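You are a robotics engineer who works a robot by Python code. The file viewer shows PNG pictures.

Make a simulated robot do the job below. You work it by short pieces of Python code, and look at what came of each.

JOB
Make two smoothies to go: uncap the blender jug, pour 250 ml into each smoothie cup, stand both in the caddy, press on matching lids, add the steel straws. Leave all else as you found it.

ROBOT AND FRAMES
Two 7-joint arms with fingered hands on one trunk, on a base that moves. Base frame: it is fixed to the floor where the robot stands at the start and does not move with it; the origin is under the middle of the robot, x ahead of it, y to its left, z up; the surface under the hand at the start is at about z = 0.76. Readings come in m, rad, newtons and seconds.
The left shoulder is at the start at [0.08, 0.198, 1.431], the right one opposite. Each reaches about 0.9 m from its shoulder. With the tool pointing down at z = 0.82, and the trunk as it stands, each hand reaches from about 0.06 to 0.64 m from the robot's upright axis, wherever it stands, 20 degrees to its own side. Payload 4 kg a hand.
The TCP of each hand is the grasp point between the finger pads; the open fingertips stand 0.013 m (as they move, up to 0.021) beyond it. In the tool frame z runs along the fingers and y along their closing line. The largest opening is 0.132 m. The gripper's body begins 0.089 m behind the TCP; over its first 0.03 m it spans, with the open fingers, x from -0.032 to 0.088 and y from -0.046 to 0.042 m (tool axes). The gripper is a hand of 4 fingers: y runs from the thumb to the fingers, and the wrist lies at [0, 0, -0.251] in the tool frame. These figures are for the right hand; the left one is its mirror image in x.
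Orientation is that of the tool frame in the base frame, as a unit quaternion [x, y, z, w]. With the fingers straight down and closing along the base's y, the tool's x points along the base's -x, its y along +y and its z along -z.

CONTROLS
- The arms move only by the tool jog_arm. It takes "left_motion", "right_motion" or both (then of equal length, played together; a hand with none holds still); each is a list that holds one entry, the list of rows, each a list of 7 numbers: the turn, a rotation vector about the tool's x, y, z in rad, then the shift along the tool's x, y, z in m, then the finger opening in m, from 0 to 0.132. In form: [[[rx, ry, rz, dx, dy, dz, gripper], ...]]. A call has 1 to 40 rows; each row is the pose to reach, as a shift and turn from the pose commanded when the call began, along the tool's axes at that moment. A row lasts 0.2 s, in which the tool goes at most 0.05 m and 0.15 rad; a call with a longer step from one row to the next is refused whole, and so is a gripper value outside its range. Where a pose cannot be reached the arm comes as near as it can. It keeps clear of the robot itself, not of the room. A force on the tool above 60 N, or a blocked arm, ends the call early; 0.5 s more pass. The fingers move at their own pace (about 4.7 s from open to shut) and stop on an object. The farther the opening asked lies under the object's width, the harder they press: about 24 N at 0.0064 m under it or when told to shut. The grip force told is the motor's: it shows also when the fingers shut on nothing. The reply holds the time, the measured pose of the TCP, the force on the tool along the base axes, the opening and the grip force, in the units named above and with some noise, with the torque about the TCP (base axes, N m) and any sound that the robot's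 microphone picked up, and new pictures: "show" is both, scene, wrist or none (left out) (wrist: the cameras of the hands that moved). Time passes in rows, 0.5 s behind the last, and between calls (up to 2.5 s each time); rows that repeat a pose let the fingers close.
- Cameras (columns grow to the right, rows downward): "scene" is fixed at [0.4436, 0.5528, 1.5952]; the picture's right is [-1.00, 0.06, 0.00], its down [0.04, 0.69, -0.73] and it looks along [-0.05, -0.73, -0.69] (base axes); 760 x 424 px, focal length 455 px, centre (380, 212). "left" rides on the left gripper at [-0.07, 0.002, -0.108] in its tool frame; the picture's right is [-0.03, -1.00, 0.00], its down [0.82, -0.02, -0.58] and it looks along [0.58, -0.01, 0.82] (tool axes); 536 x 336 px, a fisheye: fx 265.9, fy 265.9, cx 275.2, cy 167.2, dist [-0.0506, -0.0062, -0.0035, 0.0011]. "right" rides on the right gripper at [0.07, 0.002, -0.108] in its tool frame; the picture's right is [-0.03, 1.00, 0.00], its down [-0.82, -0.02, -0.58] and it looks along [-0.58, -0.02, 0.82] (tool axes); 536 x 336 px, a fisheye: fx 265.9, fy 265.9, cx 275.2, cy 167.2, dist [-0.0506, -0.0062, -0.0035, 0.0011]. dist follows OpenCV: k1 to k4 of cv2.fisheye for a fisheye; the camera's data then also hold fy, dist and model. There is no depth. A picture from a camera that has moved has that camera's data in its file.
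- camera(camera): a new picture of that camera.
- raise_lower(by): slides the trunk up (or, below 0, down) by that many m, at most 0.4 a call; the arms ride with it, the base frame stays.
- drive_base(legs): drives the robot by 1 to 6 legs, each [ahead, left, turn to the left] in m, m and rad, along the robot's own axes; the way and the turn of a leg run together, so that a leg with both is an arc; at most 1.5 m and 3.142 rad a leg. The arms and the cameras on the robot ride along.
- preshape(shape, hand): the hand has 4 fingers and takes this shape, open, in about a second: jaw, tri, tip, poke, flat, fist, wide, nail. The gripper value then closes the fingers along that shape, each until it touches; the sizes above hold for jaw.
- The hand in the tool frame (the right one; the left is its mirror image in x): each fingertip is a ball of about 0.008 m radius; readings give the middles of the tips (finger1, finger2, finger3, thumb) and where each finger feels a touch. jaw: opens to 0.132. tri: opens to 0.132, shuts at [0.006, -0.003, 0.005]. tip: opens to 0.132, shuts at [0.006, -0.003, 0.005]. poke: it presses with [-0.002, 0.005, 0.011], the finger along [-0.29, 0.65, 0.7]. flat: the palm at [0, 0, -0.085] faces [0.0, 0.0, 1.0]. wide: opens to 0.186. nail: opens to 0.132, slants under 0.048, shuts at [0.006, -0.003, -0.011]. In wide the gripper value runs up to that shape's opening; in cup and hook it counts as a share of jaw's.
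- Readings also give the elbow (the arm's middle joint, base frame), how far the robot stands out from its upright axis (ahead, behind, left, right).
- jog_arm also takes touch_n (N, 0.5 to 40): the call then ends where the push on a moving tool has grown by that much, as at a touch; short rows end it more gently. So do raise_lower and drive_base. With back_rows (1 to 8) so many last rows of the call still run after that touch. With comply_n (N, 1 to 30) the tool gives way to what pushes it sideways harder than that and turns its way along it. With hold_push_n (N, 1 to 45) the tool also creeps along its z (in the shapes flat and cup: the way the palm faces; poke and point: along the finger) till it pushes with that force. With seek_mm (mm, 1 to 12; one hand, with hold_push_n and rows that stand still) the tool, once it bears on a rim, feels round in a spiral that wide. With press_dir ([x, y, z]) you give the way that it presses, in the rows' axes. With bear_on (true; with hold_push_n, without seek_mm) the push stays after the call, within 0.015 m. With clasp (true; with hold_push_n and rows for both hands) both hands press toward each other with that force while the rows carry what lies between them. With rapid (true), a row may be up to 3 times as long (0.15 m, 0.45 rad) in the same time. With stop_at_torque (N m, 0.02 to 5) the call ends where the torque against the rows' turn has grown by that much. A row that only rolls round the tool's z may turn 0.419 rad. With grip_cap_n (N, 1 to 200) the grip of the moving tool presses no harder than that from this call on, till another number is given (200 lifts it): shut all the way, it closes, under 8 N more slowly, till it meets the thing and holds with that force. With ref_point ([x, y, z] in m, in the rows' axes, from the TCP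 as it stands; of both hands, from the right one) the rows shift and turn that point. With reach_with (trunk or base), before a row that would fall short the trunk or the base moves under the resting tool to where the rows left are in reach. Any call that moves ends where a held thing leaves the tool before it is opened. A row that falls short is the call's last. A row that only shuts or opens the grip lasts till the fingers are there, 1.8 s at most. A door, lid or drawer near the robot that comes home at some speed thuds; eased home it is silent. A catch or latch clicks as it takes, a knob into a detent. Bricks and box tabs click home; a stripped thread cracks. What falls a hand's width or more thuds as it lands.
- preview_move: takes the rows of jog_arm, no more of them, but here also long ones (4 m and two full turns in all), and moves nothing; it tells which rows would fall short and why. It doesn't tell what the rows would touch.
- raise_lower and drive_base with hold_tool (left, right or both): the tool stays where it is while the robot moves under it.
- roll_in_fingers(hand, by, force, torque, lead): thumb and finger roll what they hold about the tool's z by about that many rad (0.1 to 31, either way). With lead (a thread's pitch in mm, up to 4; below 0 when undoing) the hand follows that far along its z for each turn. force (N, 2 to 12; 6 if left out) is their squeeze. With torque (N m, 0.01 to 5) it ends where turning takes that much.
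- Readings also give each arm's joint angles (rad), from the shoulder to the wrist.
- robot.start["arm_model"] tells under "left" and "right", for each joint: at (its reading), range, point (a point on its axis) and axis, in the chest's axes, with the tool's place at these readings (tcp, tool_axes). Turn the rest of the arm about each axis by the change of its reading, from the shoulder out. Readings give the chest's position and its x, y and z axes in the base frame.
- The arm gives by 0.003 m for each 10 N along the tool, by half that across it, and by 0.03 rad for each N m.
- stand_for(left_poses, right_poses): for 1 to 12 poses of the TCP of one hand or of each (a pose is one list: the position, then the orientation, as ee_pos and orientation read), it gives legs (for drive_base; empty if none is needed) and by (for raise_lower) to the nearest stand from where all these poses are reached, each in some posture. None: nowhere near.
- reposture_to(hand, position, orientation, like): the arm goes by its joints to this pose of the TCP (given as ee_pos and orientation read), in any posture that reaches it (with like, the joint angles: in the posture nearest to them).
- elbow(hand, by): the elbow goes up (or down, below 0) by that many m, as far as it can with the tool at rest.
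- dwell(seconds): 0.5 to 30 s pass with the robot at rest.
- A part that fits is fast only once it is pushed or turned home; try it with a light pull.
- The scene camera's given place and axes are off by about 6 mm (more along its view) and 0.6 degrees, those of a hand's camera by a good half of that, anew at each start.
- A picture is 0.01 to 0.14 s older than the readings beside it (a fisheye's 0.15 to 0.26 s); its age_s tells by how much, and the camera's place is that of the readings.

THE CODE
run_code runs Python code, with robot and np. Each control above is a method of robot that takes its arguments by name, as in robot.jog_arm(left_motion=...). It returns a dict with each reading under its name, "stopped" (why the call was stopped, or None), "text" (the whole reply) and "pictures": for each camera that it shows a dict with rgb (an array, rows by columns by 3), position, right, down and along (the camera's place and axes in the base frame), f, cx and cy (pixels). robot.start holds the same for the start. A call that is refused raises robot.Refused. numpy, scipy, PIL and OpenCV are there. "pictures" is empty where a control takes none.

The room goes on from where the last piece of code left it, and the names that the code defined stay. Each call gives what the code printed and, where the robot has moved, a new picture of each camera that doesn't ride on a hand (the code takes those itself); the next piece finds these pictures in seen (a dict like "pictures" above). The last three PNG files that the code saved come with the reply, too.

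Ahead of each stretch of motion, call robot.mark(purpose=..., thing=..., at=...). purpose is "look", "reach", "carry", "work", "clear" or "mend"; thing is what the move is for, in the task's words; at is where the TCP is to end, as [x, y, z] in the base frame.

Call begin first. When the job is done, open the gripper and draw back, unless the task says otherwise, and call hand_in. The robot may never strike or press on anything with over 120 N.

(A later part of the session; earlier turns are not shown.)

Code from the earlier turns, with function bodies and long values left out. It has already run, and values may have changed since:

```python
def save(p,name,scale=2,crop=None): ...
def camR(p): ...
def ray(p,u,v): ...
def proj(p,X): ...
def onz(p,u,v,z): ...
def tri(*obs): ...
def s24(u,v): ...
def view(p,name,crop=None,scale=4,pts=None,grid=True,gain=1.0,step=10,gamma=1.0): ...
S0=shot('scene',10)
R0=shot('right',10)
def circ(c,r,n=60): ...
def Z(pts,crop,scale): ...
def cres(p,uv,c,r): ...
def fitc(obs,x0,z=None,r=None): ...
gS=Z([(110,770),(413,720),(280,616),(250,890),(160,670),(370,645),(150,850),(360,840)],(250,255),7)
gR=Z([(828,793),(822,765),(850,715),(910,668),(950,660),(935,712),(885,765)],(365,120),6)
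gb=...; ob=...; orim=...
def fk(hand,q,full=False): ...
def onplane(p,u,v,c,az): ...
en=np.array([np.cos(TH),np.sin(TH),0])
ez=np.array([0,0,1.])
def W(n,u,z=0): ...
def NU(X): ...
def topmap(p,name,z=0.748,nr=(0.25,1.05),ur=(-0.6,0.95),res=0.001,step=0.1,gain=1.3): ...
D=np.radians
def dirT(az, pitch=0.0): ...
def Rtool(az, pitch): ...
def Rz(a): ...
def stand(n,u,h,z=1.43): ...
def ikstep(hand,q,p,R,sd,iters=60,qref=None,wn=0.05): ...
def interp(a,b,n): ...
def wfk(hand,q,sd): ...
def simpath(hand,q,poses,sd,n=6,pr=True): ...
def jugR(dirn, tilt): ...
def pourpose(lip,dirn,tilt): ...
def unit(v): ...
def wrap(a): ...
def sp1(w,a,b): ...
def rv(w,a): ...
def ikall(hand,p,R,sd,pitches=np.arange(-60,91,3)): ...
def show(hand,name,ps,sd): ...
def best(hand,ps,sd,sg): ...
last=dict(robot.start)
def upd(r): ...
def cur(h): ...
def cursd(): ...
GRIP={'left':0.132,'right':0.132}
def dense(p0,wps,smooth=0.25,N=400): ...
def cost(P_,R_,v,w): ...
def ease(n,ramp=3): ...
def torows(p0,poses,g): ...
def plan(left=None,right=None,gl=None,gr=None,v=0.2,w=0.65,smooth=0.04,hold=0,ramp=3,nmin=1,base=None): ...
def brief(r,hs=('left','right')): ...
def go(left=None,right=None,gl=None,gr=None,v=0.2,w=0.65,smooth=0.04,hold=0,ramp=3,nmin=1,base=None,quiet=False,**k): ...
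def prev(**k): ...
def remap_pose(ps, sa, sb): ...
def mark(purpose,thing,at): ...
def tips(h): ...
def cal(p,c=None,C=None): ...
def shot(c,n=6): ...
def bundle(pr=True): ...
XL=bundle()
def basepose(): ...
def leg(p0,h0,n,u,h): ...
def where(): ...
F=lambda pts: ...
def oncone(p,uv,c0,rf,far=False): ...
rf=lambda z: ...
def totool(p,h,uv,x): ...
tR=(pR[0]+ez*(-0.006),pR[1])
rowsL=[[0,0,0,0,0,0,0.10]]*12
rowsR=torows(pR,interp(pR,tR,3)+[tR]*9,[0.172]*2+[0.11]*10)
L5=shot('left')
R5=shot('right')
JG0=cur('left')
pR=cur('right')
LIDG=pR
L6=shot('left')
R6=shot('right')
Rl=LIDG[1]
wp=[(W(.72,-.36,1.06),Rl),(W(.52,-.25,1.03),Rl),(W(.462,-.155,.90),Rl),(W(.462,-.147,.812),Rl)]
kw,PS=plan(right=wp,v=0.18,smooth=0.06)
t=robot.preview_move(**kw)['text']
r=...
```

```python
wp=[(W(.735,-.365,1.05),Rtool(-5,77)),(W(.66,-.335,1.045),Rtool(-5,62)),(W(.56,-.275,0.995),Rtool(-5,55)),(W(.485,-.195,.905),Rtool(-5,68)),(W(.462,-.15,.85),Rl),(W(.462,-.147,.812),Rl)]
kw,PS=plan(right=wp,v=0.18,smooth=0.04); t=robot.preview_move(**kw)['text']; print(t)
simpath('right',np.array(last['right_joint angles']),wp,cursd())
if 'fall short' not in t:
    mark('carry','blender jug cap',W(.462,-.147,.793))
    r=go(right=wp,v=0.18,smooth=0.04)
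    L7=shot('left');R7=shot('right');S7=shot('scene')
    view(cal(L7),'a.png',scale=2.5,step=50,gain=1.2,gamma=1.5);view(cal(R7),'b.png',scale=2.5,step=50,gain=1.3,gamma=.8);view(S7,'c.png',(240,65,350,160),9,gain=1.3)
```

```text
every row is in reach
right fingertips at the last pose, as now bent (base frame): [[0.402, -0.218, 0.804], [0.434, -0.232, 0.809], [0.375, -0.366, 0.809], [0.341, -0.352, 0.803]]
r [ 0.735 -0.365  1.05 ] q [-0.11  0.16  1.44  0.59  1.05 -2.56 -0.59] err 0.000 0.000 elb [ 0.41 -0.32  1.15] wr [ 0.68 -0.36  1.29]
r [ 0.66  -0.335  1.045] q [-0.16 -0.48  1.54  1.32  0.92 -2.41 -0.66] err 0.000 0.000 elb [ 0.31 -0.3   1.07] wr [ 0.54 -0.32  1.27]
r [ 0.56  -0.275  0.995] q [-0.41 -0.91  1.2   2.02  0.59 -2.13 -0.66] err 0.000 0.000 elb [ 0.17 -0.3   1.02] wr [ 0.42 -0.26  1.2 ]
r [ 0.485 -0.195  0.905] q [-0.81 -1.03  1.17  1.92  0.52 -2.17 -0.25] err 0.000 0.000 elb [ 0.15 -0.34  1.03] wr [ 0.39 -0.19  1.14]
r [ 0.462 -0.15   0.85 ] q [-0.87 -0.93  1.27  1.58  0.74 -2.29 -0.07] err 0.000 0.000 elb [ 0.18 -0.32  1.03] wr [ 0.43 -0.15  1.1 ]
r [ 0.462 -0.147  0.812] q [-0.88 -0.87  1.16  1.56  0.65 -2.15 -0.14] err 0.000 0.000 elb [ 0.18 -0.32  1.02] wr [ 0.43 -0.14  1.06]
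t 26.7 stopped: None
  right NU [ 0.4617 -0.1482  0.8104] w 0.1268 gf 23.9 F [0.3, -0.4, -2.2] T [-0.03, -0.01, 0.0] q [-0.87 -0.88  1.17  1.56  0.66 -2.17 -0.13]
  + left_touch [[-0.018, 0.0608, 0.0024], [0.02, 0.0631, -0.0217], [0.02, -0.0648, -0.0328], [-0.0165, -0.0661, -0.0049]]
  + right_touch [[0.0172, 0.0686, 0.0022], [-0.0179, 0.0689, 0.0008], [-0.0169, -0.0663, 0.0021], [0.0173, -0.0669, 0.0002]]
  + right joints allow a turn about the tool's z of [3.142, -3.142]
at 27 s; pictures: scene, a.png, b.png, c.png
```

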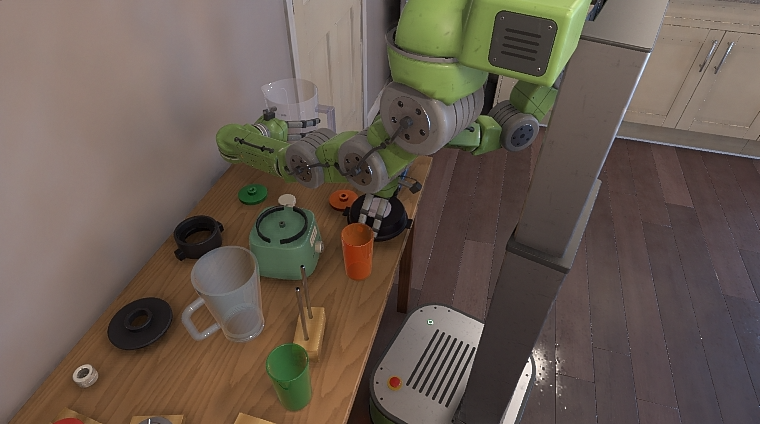

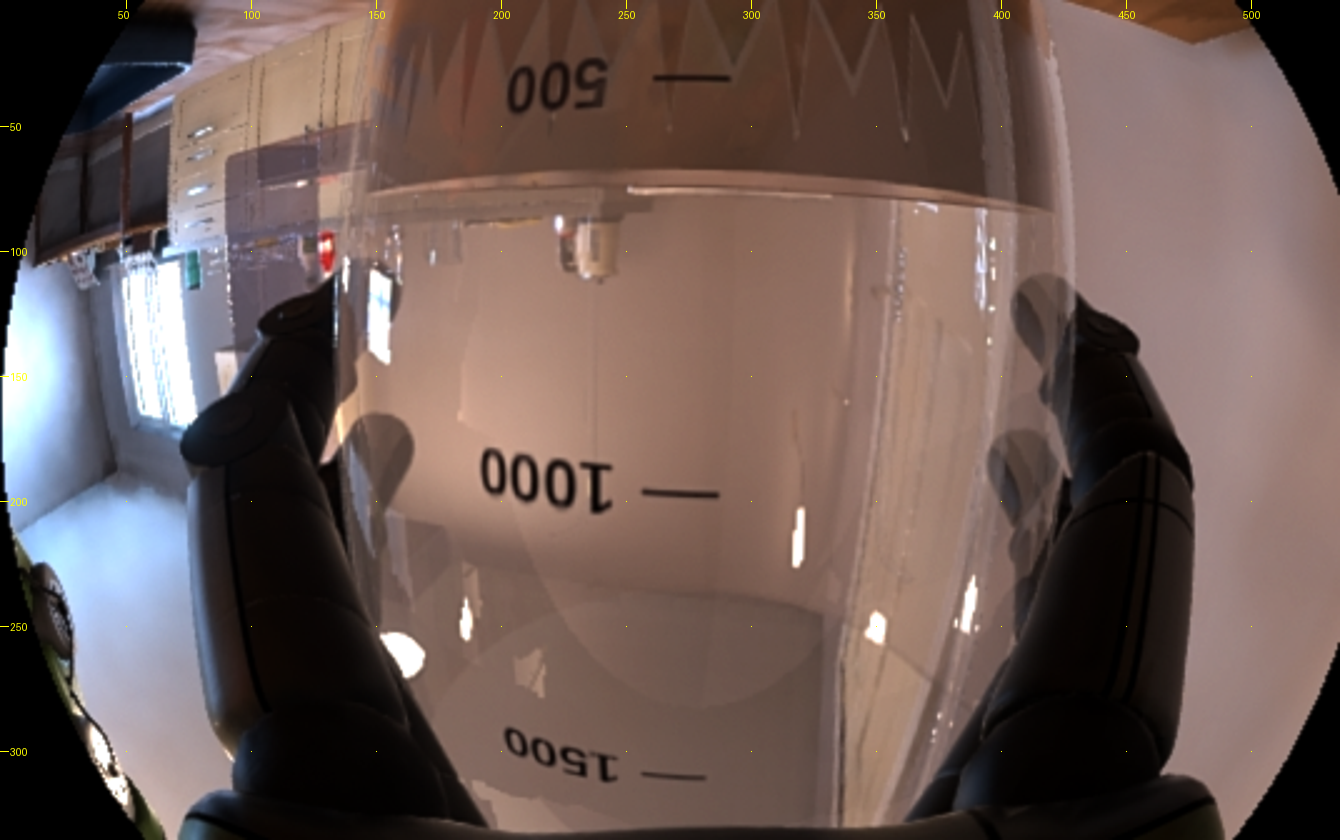

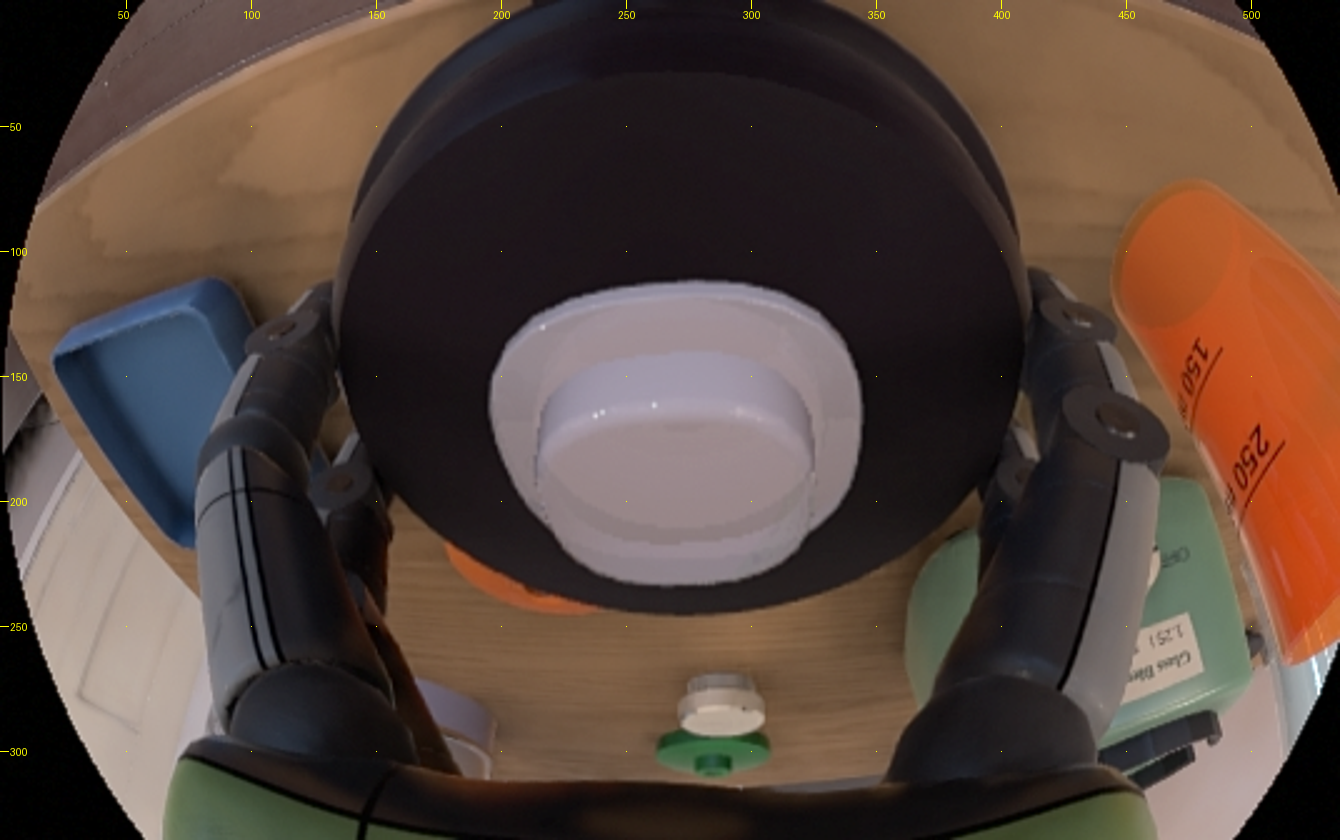

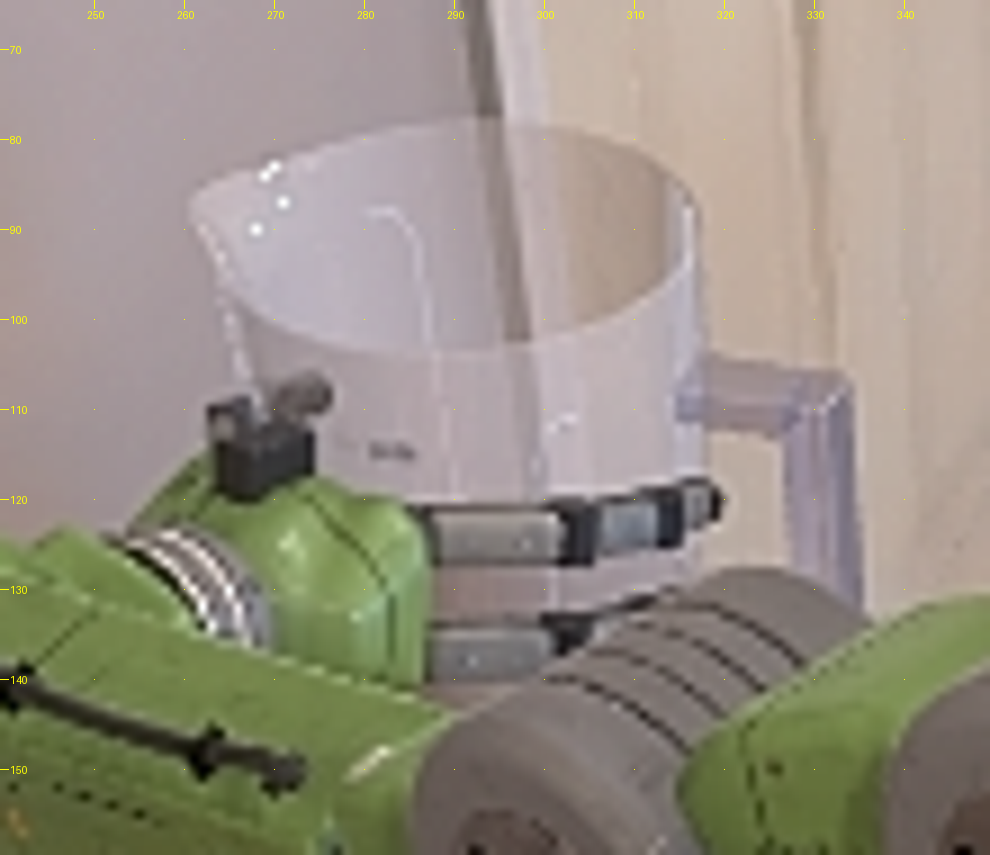

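```python
pR=cur('right')
r=go(right=[(pR[0]-ez*0.028,pR[1])],v=0.02,ramp=1,touch_n=3)
view(cal(L7),'a.png',(150,215,420,336),5,step=20,gain=1.6,gamma=2.5)
view(cal(R7),'b.png',(430,55,536,275),5,step=20,gain=1.1)
```

```text
t 28.6 stopped: stopped in row 7 (right hand): the force on the tool changed by as much as was asked; the commanded pose now lies on the row's line, as far along as the tool got
  right NU [ 0.4617 -0.1485  0.7963] w 0.1263 gf 23.8 F [-1.0, 0.6, 0.0] T [0.03, 0.04, 0.01] q [-0.87 -0.86  1.12  1.54  0.63 -2.12 -0.17]
  + left_touch [[-0.0178, 0.0611, 0.0032], [0.02, 0.0624, -0.022], [0.0199, -0.0638, -0.0322], [-0.0174, -0.0658, -0.0055]]
  + right_touch [[0.0164, 0.0699, 0.002], [-0.0178, 0.0694, 0.0017], [-0.0166, -0.0666, 0.0022], [0.018, -0.0667, 0.0006]]
  + right joints allow a turn about the tool's z of [3.316, -2.967]
  + stopped in row 7 (right hand) the force on the tool changed by as much as was asked; the commanded pose now lies on the row's line, as far along as the tool got
at 29 s; pictures: scene, a.png, b.png
```

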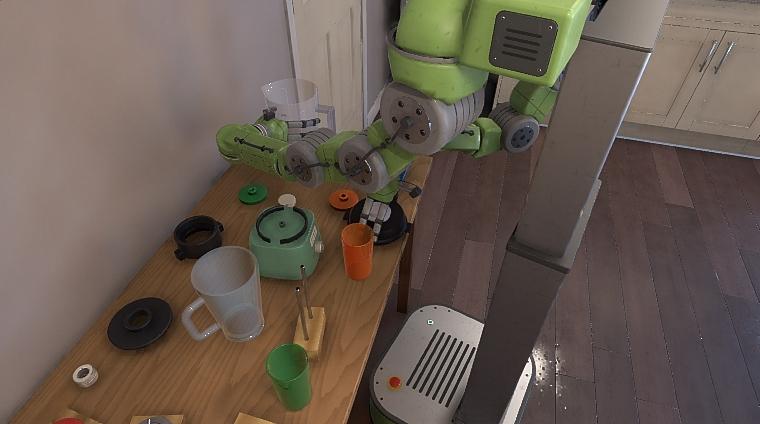

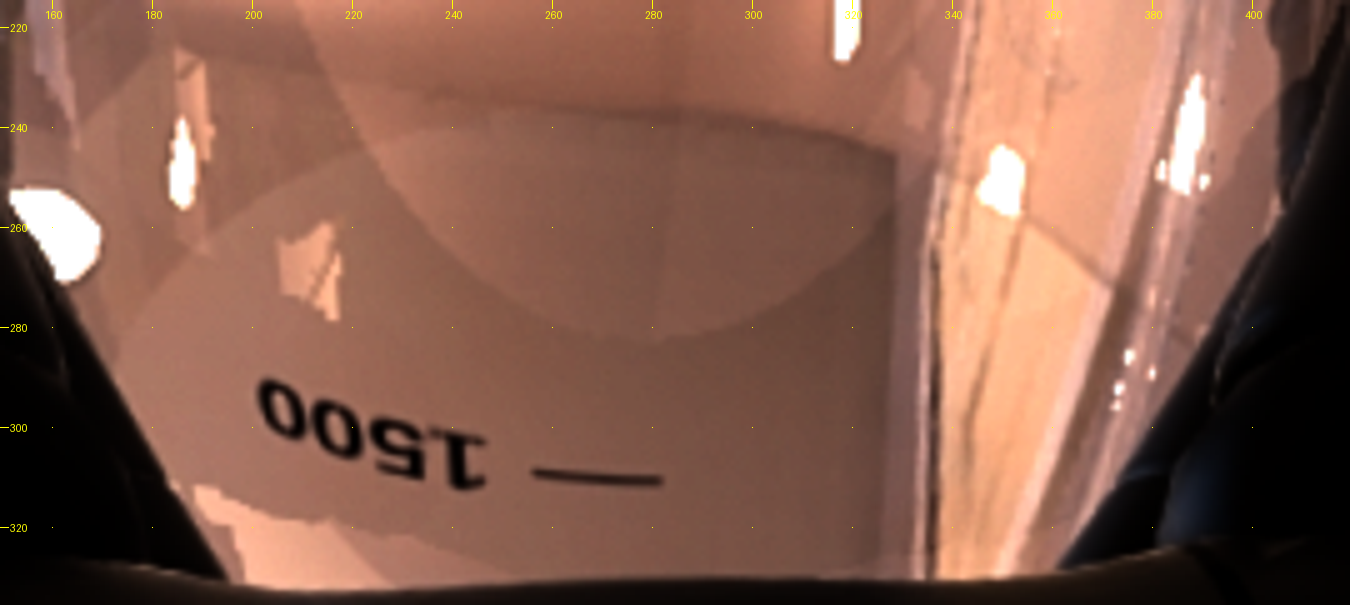

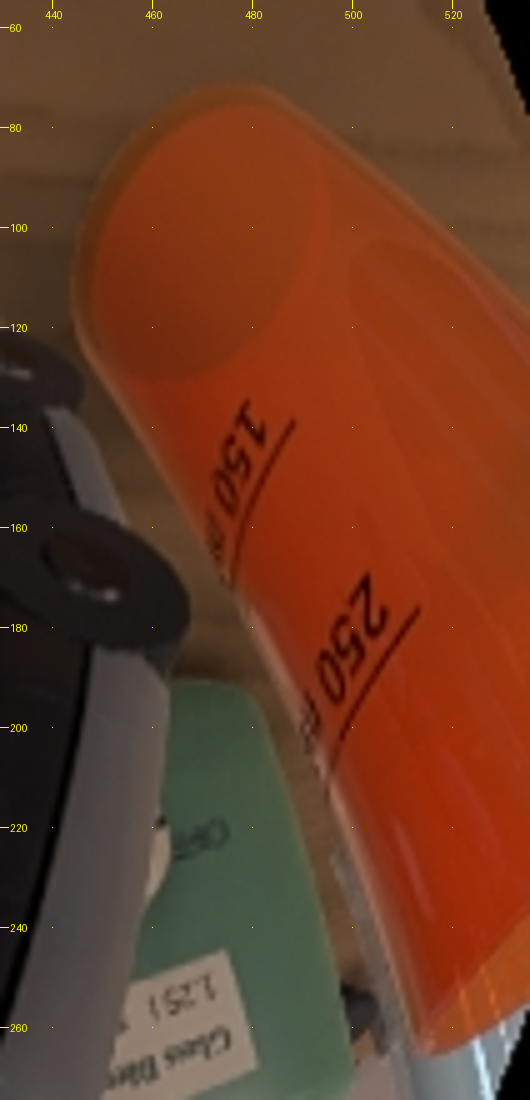

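```python
R7c,L7c,S7c=cal(R7),cal(L7),cal(S7); Sc=cal(S0)
obR=Z([(72,280),(85,210),(125,140),(180,97),(240,83),(80,335)],(430,55),5)
c,r_,e=fitc([(Sc,ob),(R7c,obR)],[.445,-.143,.758,.03]); print('o base',c,NU(c),r_,e); ocb=c
orR=Z([(425,1045),(450,995),(490,945),(528,912)],(430,55),5)
c,r_,e=fitc([(Sc,orim),(R7c,orR)],[.445,-.143,.88,.036]); print('o rim',c,NU(c),r_,e); ocr=c
ofR=Z([(90,290),(110,195),(170,120),(240,102),(305,135),(328,200),(305,285),(240,355),(160,380),(105,350)],(430,55),5)
for z in (.762,.765,.768): c,r_,e=fitc([(R7c,ofR)],[.445,-.143,.76,.027],z=z); print('o floor',NU(c),r_,e)
oc0=np.r_[(ocb+ocr)[:2]/2,0]; crf=lambda z:0.0295+(z-.759)*(0.036-.0295)/.123
for a in [(293,422),(255,480),(235,540),(418,607),(370,670),(340,735)]: print(a,NU(oncone(R7c,Z([a],(430,55),5)[0],oc0,crf)))
c,r_,e=fitc([(Sc,gS),(cal(R0),gR)],[.57,.15,.88,.036]); print('g rim',c,NU(c),r_,e)
for z in (.88,.883,.886): c,r_,e=fitc([(Sc,gS)],[.57,.15,.88,.036],z=z); print('g rim',c,NU(c),r_,e)
c,r_,e=fitc([(Sc,gb)],[.57,.15,.88,.036],z=.759); print('g base',c,NU(c),r_,e)
rimS=Z([(400,125),(490,116),(580,127),(660,165),(697,215),(660,290),(580,332),(490,348),(400,350),(310,332),(255,305)],(240,65),9)
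rimL=Z([(120,355),(165,285),(230,225),(300,180),(375,148),(450,127),(540,113),(640,110),(730,116),(950,180)],(150,215),5)
c,r_,e=fitc([(S7c,rimS),(L7c,rimL)],[.607,-.604,.987,.073]); print('jug rim',c,NU(c),r_,e)
for z in (.984,.987,.99):
    c1,r1,e=fitc([(L7c,rimL)],[.607,-.604,.987,.073],z=z); c2,r2,e2=fitc([(S7c,rimS)],[.607,-.604,.987,.073],z=z)
    print(z,NU(c1),r1,e,NU(c2),r2,e2,'spout',[NU(onz(S7c,*Z([a],(240,65),9)[0],z)-c2)[:2] for a in [(187,205),(200,188),(195,228),(250,173),(225,265)]])
    print([NU(onz(L7c,*Z([a],(150,215),5)[0],z)-c1)[:2] for a in [(1030,222),(1110,285),(1200,335)]])
def fitc_res(p,uv,z,x0): return fitc([(p,uv)],x0,z=z)
plug=F([(420,740),(450,660),(520,603),(600,573),(690,564),(780,573),(860,603),(925,655)])
print('plug',[NU(x) if i==0 else x for i,x in enumerate(fitc([(cal(L5),plug)],[.607,-.604,.975,.07],z=.975))])
print(NU(JG0[0]))
```

```text
o base [ 0.4403 -0.1462  0.7572] [0.4639 0.0076 0.7572] 0.0292 0.41
o rim [ 0.4407 -0.1468  0.8818] [0.4645 0.0072 0.8818] 0.0357 0.71
o floor [0.461  0.0048 0.762 ] 0.0264 0.62
o floor [0.4593 0.0019 0.765 ] 0.0258 0.62
o floor [ 0.4576 -0.0011  0.768 ] 0.0253 0.62
(293, 422) [ 0.4535 -0.0231  0.8145]
(255, 480) [ 0.4629 -0.025   0.8137]
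(235, 540) [ 0.4726 -0.0239  0.8138]
(418, 607) [ 0.4526 -0.0246  0.8456]
(370, 670) [ 0.4623 -0.0265  0.8451]
(340, 735) [ 0.4721 -0.0257  0.8458]
g rim [0.5684 0.1485 0.885 ] [0.4874 0.328  0.885 ] 0.0358 0.55
g rim [0.569  0.1459 0.88  ] [0.4888 0.3258 0.88  ] 0.036 0.31
g rim [0.5685 0.1476 0.883 ] [0.4877 0.3272 0.883 ] 0.0358 0.31
g rim [0.5679 0.1493 0.886 ] [0.4867 0.3286 0.886 ] 0.0357 0.31
g base [0.5683 0.1502 0.759 ] [0.4867 0.3296 0.759 ] 0.0285 0.09
jug rim [ 0.6133 -0.6033  0.9895] [ 0.7783 -0.3667  0.9895] 0.0727 0.87
0.984 [ 0.78  -0.361  0.984] 0.0703 0.12 [ 0.7755 -0.3752  0.984 ] 0.0725 0.28 spout [array([0.0873, 0.0094]), array([ 0.0884, -0.0017]), array([0.0784, 0.0219]), array([ 0.0779, -0.015 ]), array([0.0595, 0.0402])]
[array([ 0.0526, -0.0479]), array([ 0.0641, -0.0332]), array([ 0.0769, -0.0221])]
0.987 [ 0.7796 -0.3637  0.987 ] 0.072 0.12 [ 0.7729 -0.3702  0.987 ] 0.0722 0.28 spout [array([0.0869, 0.0094]), array([ 0.0879, -0.0016]), array([0.078 , 0.0218]), array([ 0.0775, -0.0149]), array([0.0592, 0.04  ])]
[array([ 0.0538, -0.0491]), array([ 0.0656, -0.034 ]), array([ 0.0787, -0.0226])]
0.99 [ 0.7792 -0.3665  0.99  ] 0.0736 0.12 [ 0.7702 -0.3651  0.99  ] 0.0718 0.28 spout [array([0.0864, 0.0093]), array([ 0.0875, -0.0016]), array([0.0776, 0.0217]), array([ 0.0771, -0.0148]), array([0.0589, 0.0398])]
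[array([ 0.055 , -0.0502]), array([ 0.0671, -0.0347]), array([ 0.0805, -0.0231])]
plug [array([ 0.7769, -0.3658,  0.975 ]), 0.0699, 0.69]
[ 0.7726 -0.364   0.8926]
at 29 s; pictures: none, as the robot has not moved
```

```python
ZT=0.758
OC=W(0.464,0.0075,0.882); GC=W(0.487,0.328,0.883)
Jo=W(0.7745,-0.368,ZT); JR0=jugR(2,0)      # jug frame at the grasp: origin bottom centre, x to the spout
Rjt=JR0.T@JG0[1]; pjt=JR0.T@(JG0[0]-Jo); tipj=np.array([0.088,0,0.230]); print(pjt)
def pourpose(tip,dirn,tilt):
    Rj=jugR(dirn,tilt); return (tip+Rj@(pjt-tipj),Rj@Rjt)
def jugpose(ps=None):
    p,R=ps or cur('left'); Rj=R@Rjt.T; return p-Rj@pjt,Rj
def jugmodel(ps=None):
    o,Rj=jugpose(ps)
    P_=[circ([0,0,.23],.0725,40),circ([0,0,0],.055,30),tipj[None],np.array([[-.13,0,z] for z in np.linspace(.072,.196,8)])]
    return [o+x@Rj.T for x in P_]
def jugstate():
    o,Rj=jugpose(); a=Rj[:,2]; return dict(tip=NU(o+Rj@tipj).round(4),tilt=round(float(np.degrees(np.arccos(a[2]))),2),dirn=round(float(np.degrees(np.arctan2(*NU(a)[1::-1]))),1),roll=round(float(np.degrees(np.arcsin(Rj[2,1]))),1))
rf=lambda z:0.056+(z-.79)*0.083
for nm,a in {500:(690,78),'liq':(690,169),1000:(680,494),1500:(672,776)}.items(): print(nm,oncone(cal(L5),F([a])[0],W(.777,-.368),rf)[2])
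def cap(tilt,lip):
    z=np.linspace(0.032,0.23,400); r=0.0543+(z-.032)*.081; t=D(tilt)
    lev=-lip[0]*np.sin(t)+lip[1]*np.cos(t); x=np.clip((z*np.cos(t)-lev)/np.sin(t),-r,r)
    A=r*r*np.arccos(x/r)-x*np.sqrt(r*r-x*x); return A.sum()*(z[1]-z[0])*1e6
for t in range(54,84,2): print(t,round(cap(t,(.087,.23))),round(cap(t,(.070,.23))),round(cap(t,(.0685,.208))))
for sB in [(-0.05,0.10,0,1.36),(-0.03,0.05,0,1.33),(-0.05,0.05,0,1.30)]:
    sd=stand(*sB); print(sB)
    for t,h in ((0,.25),(30,.12),(55,.035),(75,.02)): print('  ',t,best('left',pourpose(OC+ez*h,30,t),sd,-1).replace('np.int64',''))
for sB in [(0.02,0.48,0,1.33),(0.03,0.52,0,1.30),(0.06,0.50,0,1.33)]:
    sd=stand(*sB); print(sB)
    for dn in (-10,0):
      for t,h in ((40,.1),(65,.03),(82,.02)): print('  ',dn,t,best('left',pourpose(GC+ez*h,dn,t),sd,-1).replace('np.int64',''))
```

```text
[-0.0017  0.0041  0.1346]
500 0.8430377243269506
liq 0.8525013276879981
1000 0.8851412311699138
1500 0.9263425902061823
54 870 1154 911
56 772 1071 834
58 674 982 755
60 579 887 677
62 487 792 600
64 401 698 526
66 321 606 455
68 248 518 387
70 182 434 323
72 124 355 263
74 75 281 207
76 37 212 155
78 11 150 109
80 0 95 68
82 0 49 34
(-0.05, 0.1, 0, 1.36)
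   0 m0.77 p-12 ok((-16), (8)) q[-0.34 -0.36  0.51  1.75  1.42 -1.31 -2.23]
   30 m0.78 p7 ok((5), (30)) q[-0.36 -0.31  0.35  1.52  1.76 -1.22 -2.22]
   55 m0.78 p20 ok((18), (41)) q[-0.35 -0.26  0.37  1.23  2.08 -1.27 -2.14]
   75 m0.65 p19 ok((18), (41)) q[-0.34 -0.17  0.2   1.33  2.21 -1.3  -1.85]
(-0.03, 0.05, 0, 1.33)
   0 m0.68 p-17 ok((-22), (3)) q[-0.19 -0.46  0.56  1.89  1.55 -1.52 -2.14]
   30 m0.73 p2 ok((0), (24)) q[-0.21 -0.42  0.36  1.71  1.8  -1.42 -2.08]
   55 m0.78 p14 ok((12), (39)) q[-0.2  -0.37  0.32  1.49  2.06 -1.44 -1.95]
   75 m0.67 p14 ok((13), (39)) q[-0.19 -0.34  0.29  1.49  2.19 -1.45 -1.66]
(-0.05, 0.05, 0, 1.3)
   0 m0.72 p-22 ok((-28), (-3)) q[-0.17 -0.41  0.64  1.84  1.56 -1.58 -2.04]
   30 m0.79 p-4 ok((-6), (18)) q[-0.19 -0.36  0.36  1.76  1.79 -1.46 -1.96]
   55 m0.78 p9 ok((6), (32)) q[-0.19 -0.38  0.42  1.49  2.03 -1.45 -1.85]
   75 m0.72 p8 ok((7), (32)) q[-0.17 -0.29  0.27  1.56  2.15 -1.44 -1.55]
(0.02, 0.48, 0, 1.33)
   -10 40 m0.57 p16 ok((4), (27)) q[-0.27 -0.21  0.97  0.65  2.29 -2.29 -1.81]
   -10 65 m0.43 p26 ok((15), (33)) q[-0.27 -0.07  0.84  0.46  2.43 -2.34 -1.51]
   -10 82 m0.33 p27 ok((15), (33)) q[-0.27 -0.03  0.84  0.41  2.53 -2.33 -1.23]
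   0 40 m0.72 p12 ok((2), (28)) q[-0.31 -0.35  0.9   0.92  2.14 -1.97 -1.91]
   0 65 m0.56 p24 ok((13), (34)) q[-0.31 -0.27  0.93  0.61  2.31 -2.01 -1.68]
   0 82 m0.47 p13 ok((13), (34)) q[-0.3   0.09  0.05  1.32  2.39 -1.96 -1.23]
(0.03, 0.52, 0, 1.3)
   -10 40 m0.63 p11 ok((-1), (23)) q[-0.37 -0.24  1.02  0.71  2.23 -2.14 -1.81]
   -10 65 m0.49 p21 ok((9), (29)) q[-0.37 -0.13  0.94  0.52  2.38 -2.17 -1.53]
   -10 82 m0.39 p22 ok((9), (29)) q[-0.36 -0.1   0.94  0.46  2.47 -2.16 -1.26]
   0 40 m0.79 p-1 ok((-3), (24)) q[-0.42 -0.1   0.35  1.45  2.07 -1.83 -1.74]
   0 65 m0.63 p8 ok((7), (31)) q[-0.42 -0.01  0.22  1.34  2.23 -1.83 -1.51]
   0 82 m0.55 p8 ok((7), (30)) q[-0.41  0.03  0.18  1.34  2.31 -1.79 -1.25]
(0.06, 0.5, 0, 1.33)
   -10 40 m0.63 p14 ok((3), (28)) q[-0.35 -0.35  0.99  0.8   2.23 -2.17 -1.85]
   -10 65 m0.48 p25 ok((13), (34)) q[-0.35 -0.24  0.94  0.55  2.38 -2.21 -1.58]
   -10 82 m0.38 p27 ok((13), (34)) q[-0.34 -0.21  0.99  0.44  2.48 -2.21 -1.32]
   0 40 m0.78 p6 ok((2), (28)) q[-0.4  -0.31  0.57  1.33  2.09 -1.85 -1.86]
   0 65 m0.61 p13 ok((12), (36)) q[-0.4  -0.12  0.25  1.33  2.25 -1.86 -1.57]
   0 82 m0.52 p12 ok((12), (35)) q[-0.39 -0.02  0.07  1.42  2.34 -1.83 -1.3 ]
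at 29 s; pictures: none, as the robot has not moved
```

```python
pR=cur('right'); park=(W(.45,-.55,.90),Rtool(35,70))
mark('clear','blender jug cap',park[0])
r=upd(robot.jog_arm(right_motion=[[[0,0,0,0,0,0,0.152]]])); GRIP['right']=0.152; brief(r,['right'])
wp=[(pR[0]+ez*0.075,pR[1]),(W(.455,-.28,.89),Rtool(8,78)),park]
kw,PS=plan(right=wp,v=0.22); t=robot.preview_move(**kw)['text']; print(t)
if 'fall short' not in t and last['right_width']>0.145:
    r=go(right=wp,v=0.22)
    pL=cur('left'); mark('carry','blender jug',pourpose(OC+ez*.04,30,52)[0])
    r=go(left=[(pL[0]+ez*0.025,pL[1])],v=0.03,ramp=2,hold=3)
    L8=shot('left');view(cal(L8),'a.png',scale=2.5,step=50,gain=1.2,gamma=1.3)
    print(last['left_fingertips'])
```

```text
t 30.0 stopped: None
  right NU [ 0.4614 -0.1482  0.7964] w 0.1532 gf 0.0 F [0.2, 0.5, 0.5] T [-0.02, 0.0, 0.01] q [-0.87 -0.86  1.12  1.55  0.63 -2.11 -0.17]
  + left_mean force [0.97, -0.67, 0.03]
  + left_touch [[-0.0178, 0.0604, 0.0037], [0.0206, 0.0634, -0.0221], [0.0188, -0.0644, -0.0323], [-0.0179, -0.0664, -0.0048]]
  + right_mean force [0.05, 0.14, -0.23]
  + right joints allow a turn about the tool's z of [3.316, -2.967]
every row is in reach
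right fingertips at the last pose, as now bent (base frame): [[0.204, -0.592, 0.894], [0.236, -0.582, 0.906], [0.282, -0.744, 0.905], [0.248, -0.754, 0.893]]
t 33.0 stopped: stopped in row 9 (right hand): the arm was blocked (arm near the robot's body); the commanded pose is now the measured one
  right NU [ 0.4538 -0.3099  0.8919] w 0.1536 gf 0.1 F [-0.3, -0.6, 0.2] T [0.03, 0.03, 0.01] q [-0.08 -1.    1.04  2.07  1.04 -2.44 -0.96]
  + left_touch [[-0.0178, 0.0617, 0.0036], [0.0202, 0.0627, -0.0223], [0.0195, -0.0637, -0.0315], [-0.0178, -0.0658, -0.005]]
  + right joints allow a turn about the tool's z of [4.014, -2.269]
  + stops so far 1
  + stopped in row 9 (right hand) the arm was blocked (arm near the robot's body); the commanded pose is now the measured one
t 35.1 stopped: None
  left NU [ 0.7737 -0.3653  0.917 ] w 0.124 gf 24.5 F [0.3, 0.6, -13.6] T [0.02, -0.13, -0.01] q [-0.16  0.55  0.42  0.5   1.78 -1.59 -2.71]
  + left_mean force [-0.13, -0.33, -13.84]
  + left_touch [[-0.0178, 0.0615, 0.0031], [0.0205, 0.0632, -0.0218], [0.0199, -0.0639, -0.0319], [-0.0182, -0.0663, -0.0053]]
  + right_mean force [0.06, 0.16, 0.01]
  + left joints allow a turn about the tool's z of [0.349, -5.76]
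  + stops so far 1
[[-0.0171, 0.0659, 0.0058], [0.0179, 0.0693, 0.0053], [0.0176, -0.0743, 0.002], [-0.0192, -0.0722, 0.0049]]
at 35 s; pictures: scene, a.png
```

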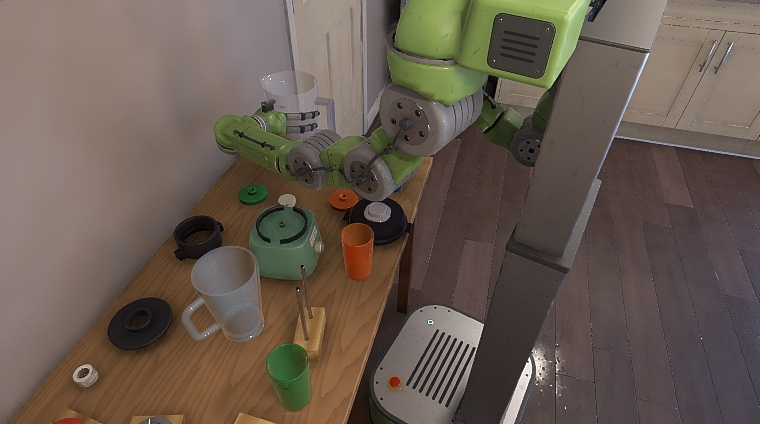

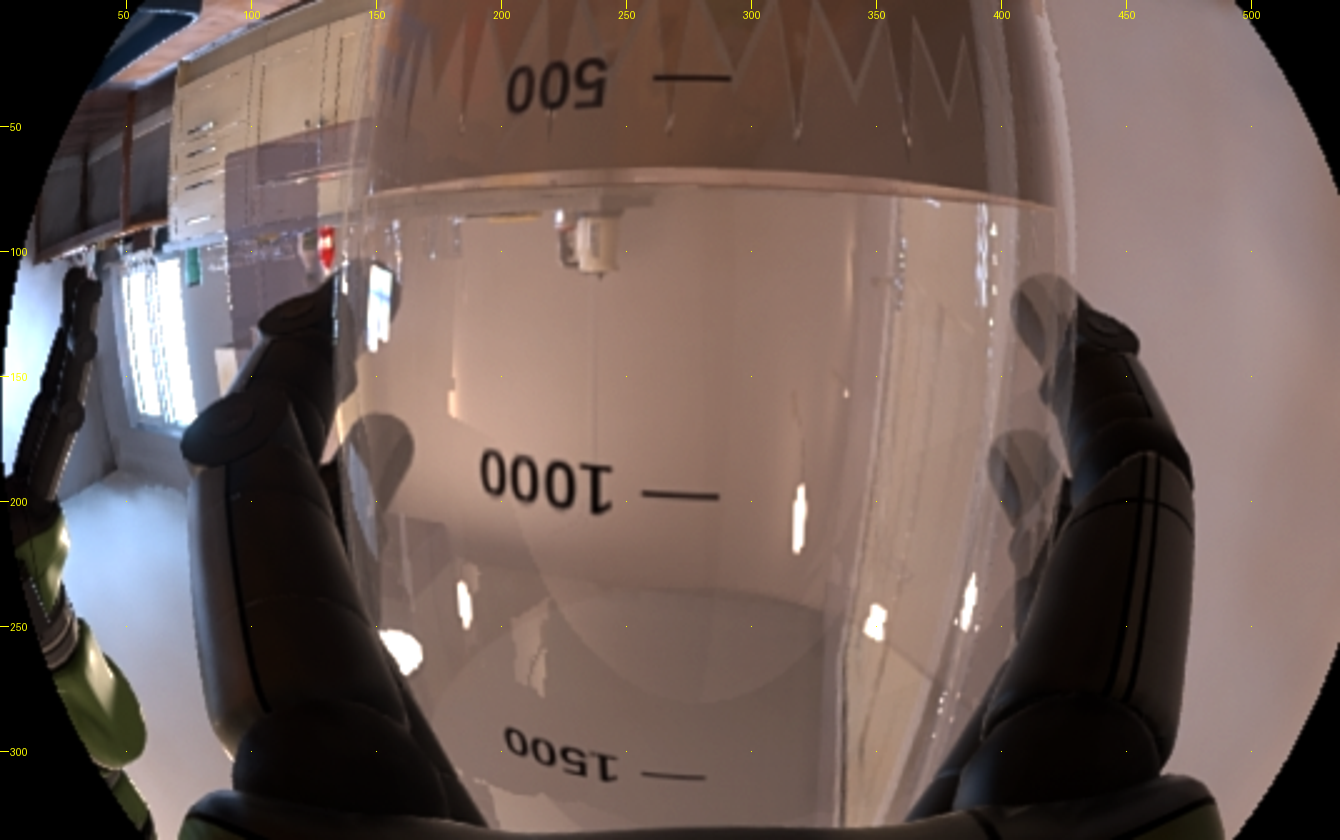

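```python
pL=cur('left'); park=(W(.48,-.59,.90),Rtool(35,72))
args=dict(left=[(pL[0]+ez*0.075,pL[1])],right=[(W(.53,-.34,.885),Rtool(10,84)),(W(.535,-.48,.89),Rtool(20,80)),park],v=0.2)
kw,PS=plan(**args); t=robot.preview_move(**kw)['text']; print(t)
if 'fall short' not in t:
    r=go(**args)
    if not r['stopped']:
        r=upd(robot.raise_lower(by=0.07)); brief(r); where()
        p0=cursd()[0][:2]; lg=leg(p0,basepose()[1],-0.03,0.07,0); print(lg)
        r=upd(robot.drive_base(legs=[lg])); brief(r); where()
        L9=shot('left');R9=shot('right');S9=shot('scene')
        view(cal(L9),'a.png',scale=2.5,step=50,gain=1.2,gamma=1.3);view(cal(R9),'b.png',scale=2.5,step=50,gain=1.2,pts=jugmodel()+[circ(OC,.0357),circ(GC,.0357)])
```

```text
every row is in reach
left fingertips at the last pose, as now bent (base frame): [[0.551, -0.567, 0.973], [0.543, -0.573, 1.008], [0.67, -0.643, 1.008], [0.671, -0.635, 0.972]]
right fingertips at the last pose, as now bent (base frame): [[0.219, -0.639, 0.896], [0.252, -0.629, 0.908], [0.298, -0.791, 0.907], [0.264, -0.801, 0.897]]
t 38.7 stopped: None
  left NU [ 0.7721 -0.3646  0.9928] w 0.124 gf 23.6 F [-0.3, 0.9, -13.8] T [0.0, -0.08, 0.02] q [-0.16  0.46  0.56  0.67  1.77 -1.68 -2.45]
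  right NU [ 0.4796 -0.5892  0.9   ] w 0.1536 gf 0.2 F [0.3, -0.4, 0.8] T [0.01, 0.0, 0.04] q [ 0.79 -0.34  1.26  1.1   1.53 -2.73 -1.89]
  + left_touch [[-0.0172, 0.0607, 0.0026], [0.0197, 0.0632, -0.0221], [0.0202, -0.0643, -0.0319], [-0.0185, -0.0658, -0.0053]]
  + left joints allow a turn about the tool's z of [0.524, -5.585]
  + right joints allow a turn about the tool's z of [5.236, -1.222]
  + stops so far 1
t 40.0 stopped: None
  left NU [ 0.7724 -0.365   1.0615] w 0.124 gf 23.9 F [0.4, 0.1, -12.9] T [0.01, -0.15, -0.01] q [-0.16  0.46  0.57  0.67  1.77 -1.68 -2.45]
  right NU [ 0.4807 -0.5881  0.9705] w 0.1536 gf 0.1 F [0.2, -0.3, -0.4] T [0.0, -0.03, -0.03] q [ 0.79 -0.34  1.26  1.1   1.53 -2.73 -1.9 ]
  + left_touch [[-0.018, 0.0607, 0.0029], [0.02, 0.0627, -0.0228], [0.0197, -0.0642, -0.0325], [-0.0178, -0.0667, -0.0055]]
  + stops so far 1
chest NU [ 0.1939 -0.0845  1.3399] heading -14.5 [0.1495, -0.1394, -0.591]
[-0.2422835369494305, 0.1252554820197888, 0.2534282940627577]
t 42.6 stopped: None
  left NU [ 0.5954 -0.0558  1.0623] w 0.124 gf 24.5 F [-0.7, 0.2, -13.8] T [0.02, -0.06, -0.04] q [-0.16  0.46  0.57  0.67  1.77 -1.68 -2.45]
  right NU [ 0.3679 -0.3441  0.9712] w 0.1536 gf 0.1 F [0.3, 0.1, 1.9] T [0.02, -0.03, 0.06] q [ 0.79 -0.34  1.26  1.1   1.53 -2.73 -1.89]
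  + left_touch [[-0.0181, 0.0607, 0.0031], [0.0204, 0.0625, -0.022], [0.02, -0.0657, -0.0308], [-0.0183, -0.0669, -0.005]]
  + stops so far 1
chest NU [-0.035   0.0769  1.3396] heading -0.4 [-0.0112, 0.0878, -0.339]
at 43 s; pictures: scene, a.png, b.png
```

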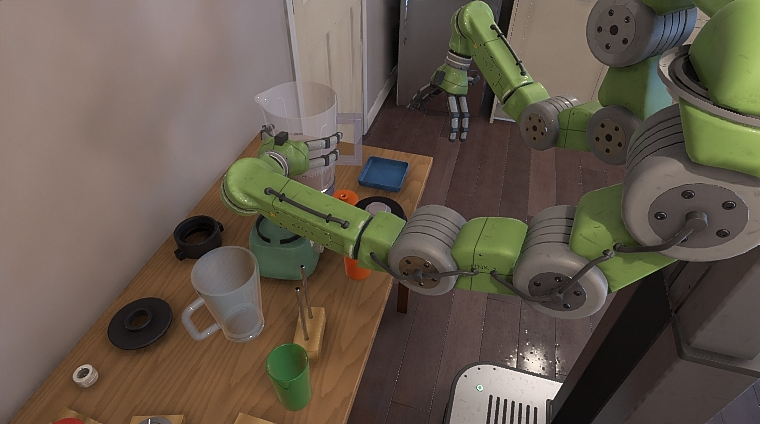

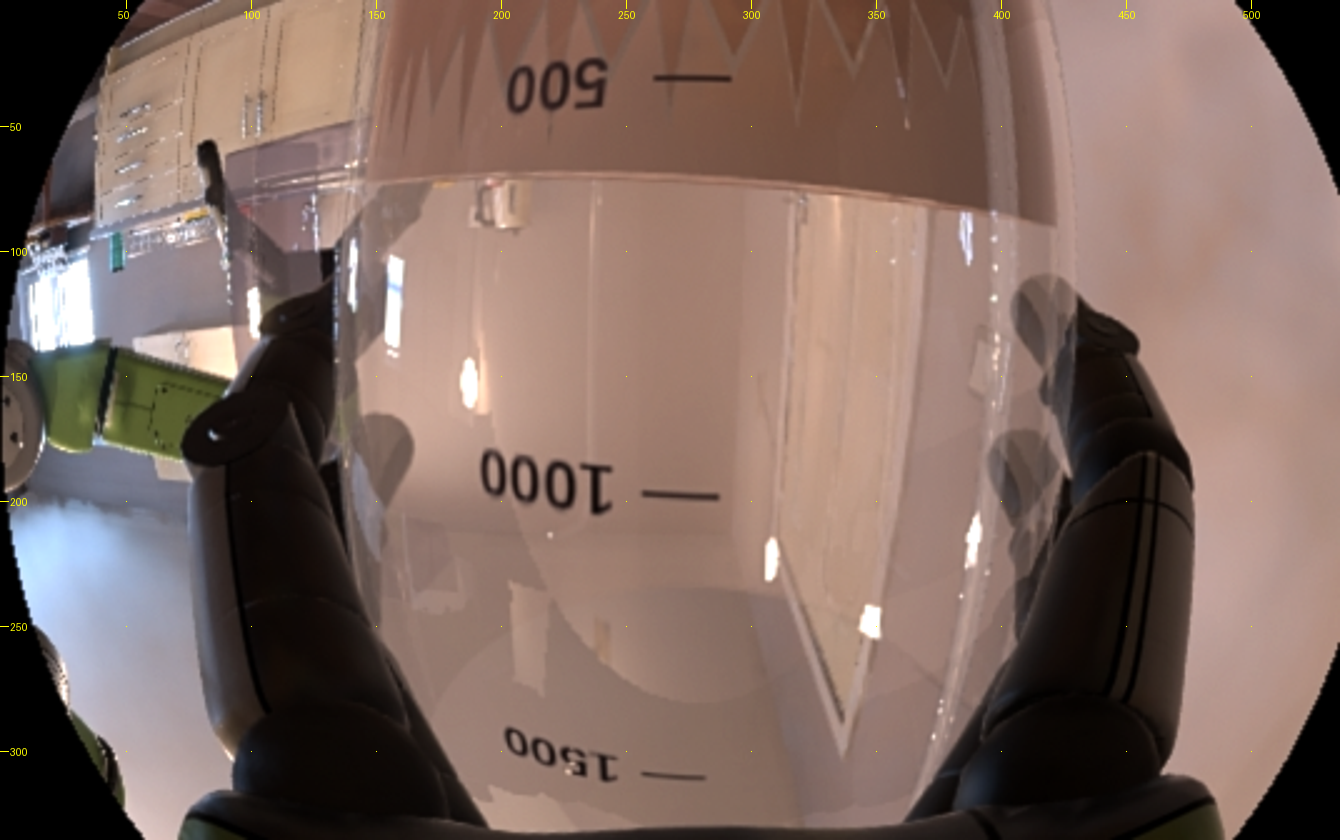

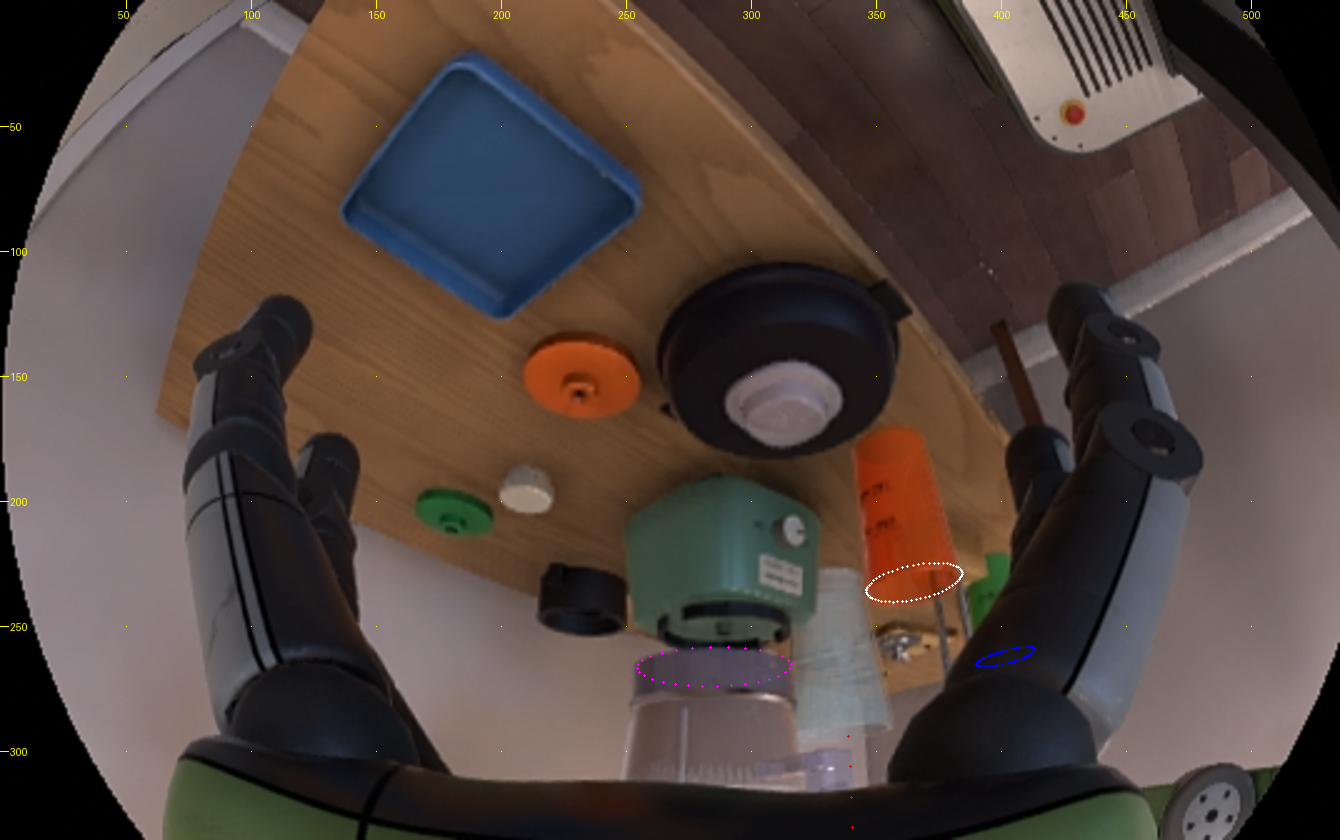

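```python
OBS={'ocup':(OC,.0365),'gcup':(GC,.0365),'straw1':(XL['straw1'],.004),'straw2':(XL['straw2'],.004),'blender':(W(.644,.012,.888),.10),'jar':(W(.66,.21,.96),.065),'juglid':(W(.462,-.148,.806),.08),'knob':(W(.462,-.148,.83),.03),'caddy1':(W(.505,.48,.83),.08),'caddy2':(W(.505,.59,.83),.08)}
def jugcloud():
    P_=[circ([0,0,z],.055+max(0,z-.03)*.088,48) for z in np.linspace(0,.23,24)]
    P_.append(np.array([[.088-(.23-z)*.75,y,z] for z in np.linspace(.207,.23,6) for y in (-.008,0,.008)]))
    P_.append(np.array([[-.13,0,z] for z in np.linspace(.07,.2,8)])); return np.concatenate(P_)
JCL=jugcloud()
def handcloud(h,w=0.082):
    s=-1 if h=='left' else 1; P_=[]
    for x in (-.027,.027):
        for y,z in ((w,.012),(w,-.015),(min(w,.07),-.048),(.046,-.09),(.046,-.13)): P_+=[[x,y,z],[x,-y,z]]
    P_+=[[s*.09,y,z] for y in (-.015,.015) for z in (-.095,-.13)]
    P_=[np.array(P_)]+[circ([0,0,z],r,12) for z,r in ((-.16,.04),(-.2,.05),(-.25,.06),(-.3,.04))]
    return np.concatenate(P_)
def clear(X):
    o={}
    for n,(c,r) in OBS.items():
        dr=np.linalg.norm((X-c)[:,:2],axis=1)-r; dz=X[:,2]-c[2]
        o[n]=np.where((dr<0)&(dz<0),np.maximum(dr,dz),np.hypot(np.maximum(dr,0),np.maximum(dz,0))).min()
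    dn=0.38-X@en; dz=X[:,2]-ZT; o['table']=np.hypot(np.maximum(dn,0),np.maximum(dz,0)).min(); return o
def jugclear(poses):
    m={}
    for ps in poses:
        o,Rj=jugpose(ps); c=clear(np.r_[o+JCL@Rj.T,ps[0]+handcloud('left')@ps[1].T])
        for k in c: m[k]=min(m.get(k,9),c[k])
    return {k:round(float(v),3) for k,v in m.items() if v<0.06}
def tipat(C,dirn,back,h): return C-back*dirT(dirn)+ez*h
pL=cur('left')
wp=[(W(.50,-.06,1.055),jugR(22,8)@Rjt),pourpose(tipat(OC,30,-.005,.13),30,32),pourpose(tipat(OC,30,.012,.04),30,47),pourpose(tipat(OC,30,.012,.026),30,52)]
kw,PS=plan(left=wp,v=0.11,w=0.28,ramp=4,hold=4); print(jugclear(PS['left']),len(PS['left'])); t=robot.preview_move(**kw)['text']; print(t)
print(jugclear([pourpose(tipat(OC,30,.012,.02),30,t_) for t_ in range(56,76,2)]))
```

```text
{'ocup': 0.007, 'blender': 0.029, 'juglid': 0.049, 'knob': 0.051} 27
every row is in reach
left fingertips at the last pose, as now bent (base frame): [[0.244, -0.165, 0.957], [0.269, -0.168, 0.984], [0.361, -0.182, 0.872], [0.332, -0.18, 0.852]]
{'ocup': 0.02, 'juglid': 0.055}
at 43 s; pictures: scene
```

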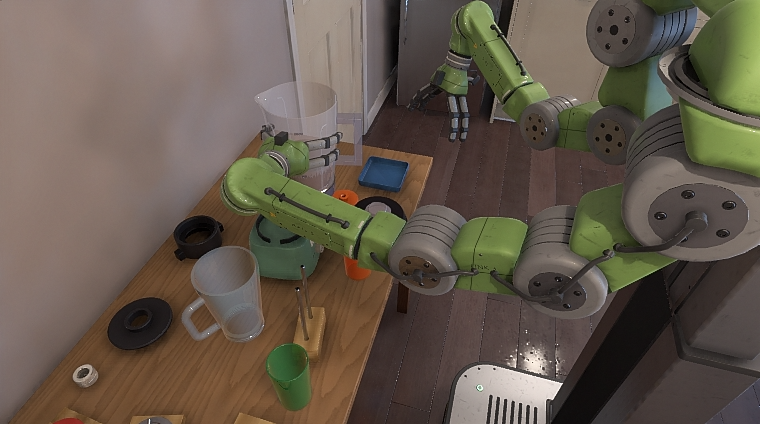

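```python
wp=[(W(.47,-.07,1.06),jugR(24,12)@Rjt),pourpose(tipat(OC,30,.008,.13),30,34),pourpose(tipat(OC,30,.014,.045),30,47),pourpose(tipat(OC,30,.012,.026),30,52)]
args=dict(left=wp,v=0.11,w=0.28,ramp=4,hold=6)
kw,PS=plan(**args); c=jugclear(PS['left']); print(c,len(PS['left'])); t=robot.preview_move(**kw)['text']; print(t)
def look_o(tag=None):
    global Sx,Rx,Lx
    Sx=shot('scene',3);Rx=shot('right',3);Lx=shot('left',2)
    jm=jugmodel(); pts=[jm[0],jm[2],circ(OC,.0357,24),circ(OC-ez*.0365,.0325,24)]
    view(cal(Sx),'a.png',(310,140,460,300),6,pts=pts,gain=1.3)
    view(cal(Rx),'b.png',(320,150,440,300),6,pts=pts,gain=1.3)
    view(cal(Lx),'c.png',scale=2,step=50,gain=1.2,pts=pts)
    print(jugstate())
if 'fall short' not in t and min(c.values())>0.017:
    r=go(**args); look_o()
```

```text
{'ocup': 0.024, 'blender': 0.033, 'juglid': 0.053} 29
every row is in reach
left fingertips at the last pose, as now bent (base frame): [[0.244, -0.165, 0.957], [0.269, -0.168, 0.984], [0.361, -0.182, 0.872], [0.332, -0.18, 0.852]]
t 48.9 stopped: None
  left NU [ 0.3385 -0.0599  0.9194] w 0.1203 gf 24.1 F [-0.4, 0.1, -13.7] T [0.13, -0.41, 0.01] q [-0.32 -0.48  0.61  1.19  2.06 -1.3  -2.18]
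  + left_mean force [0.08, 0.05, -13.81]
  + left_touch [[-0.0178, 0.0593, 0.0049], [0.0195, 0.0625, -0.0201], [0.0195, -0.0647, -0.0343], [-0.0181, -0.0666, -0.0061]]
  + right_mean force [-0.06, -0.14, 0.12]
  + left joints allow a turn about the tool's z of [0.873, -5.585]
  + stops so far 1
{'tip': array([0.4535, 0.0019, 0.9079]), 'tilt': 51.8, 'dirn': 29.8, 'roll': 0.3}
at 49 s; pictures: scene, a.png, b.png, c.png
```

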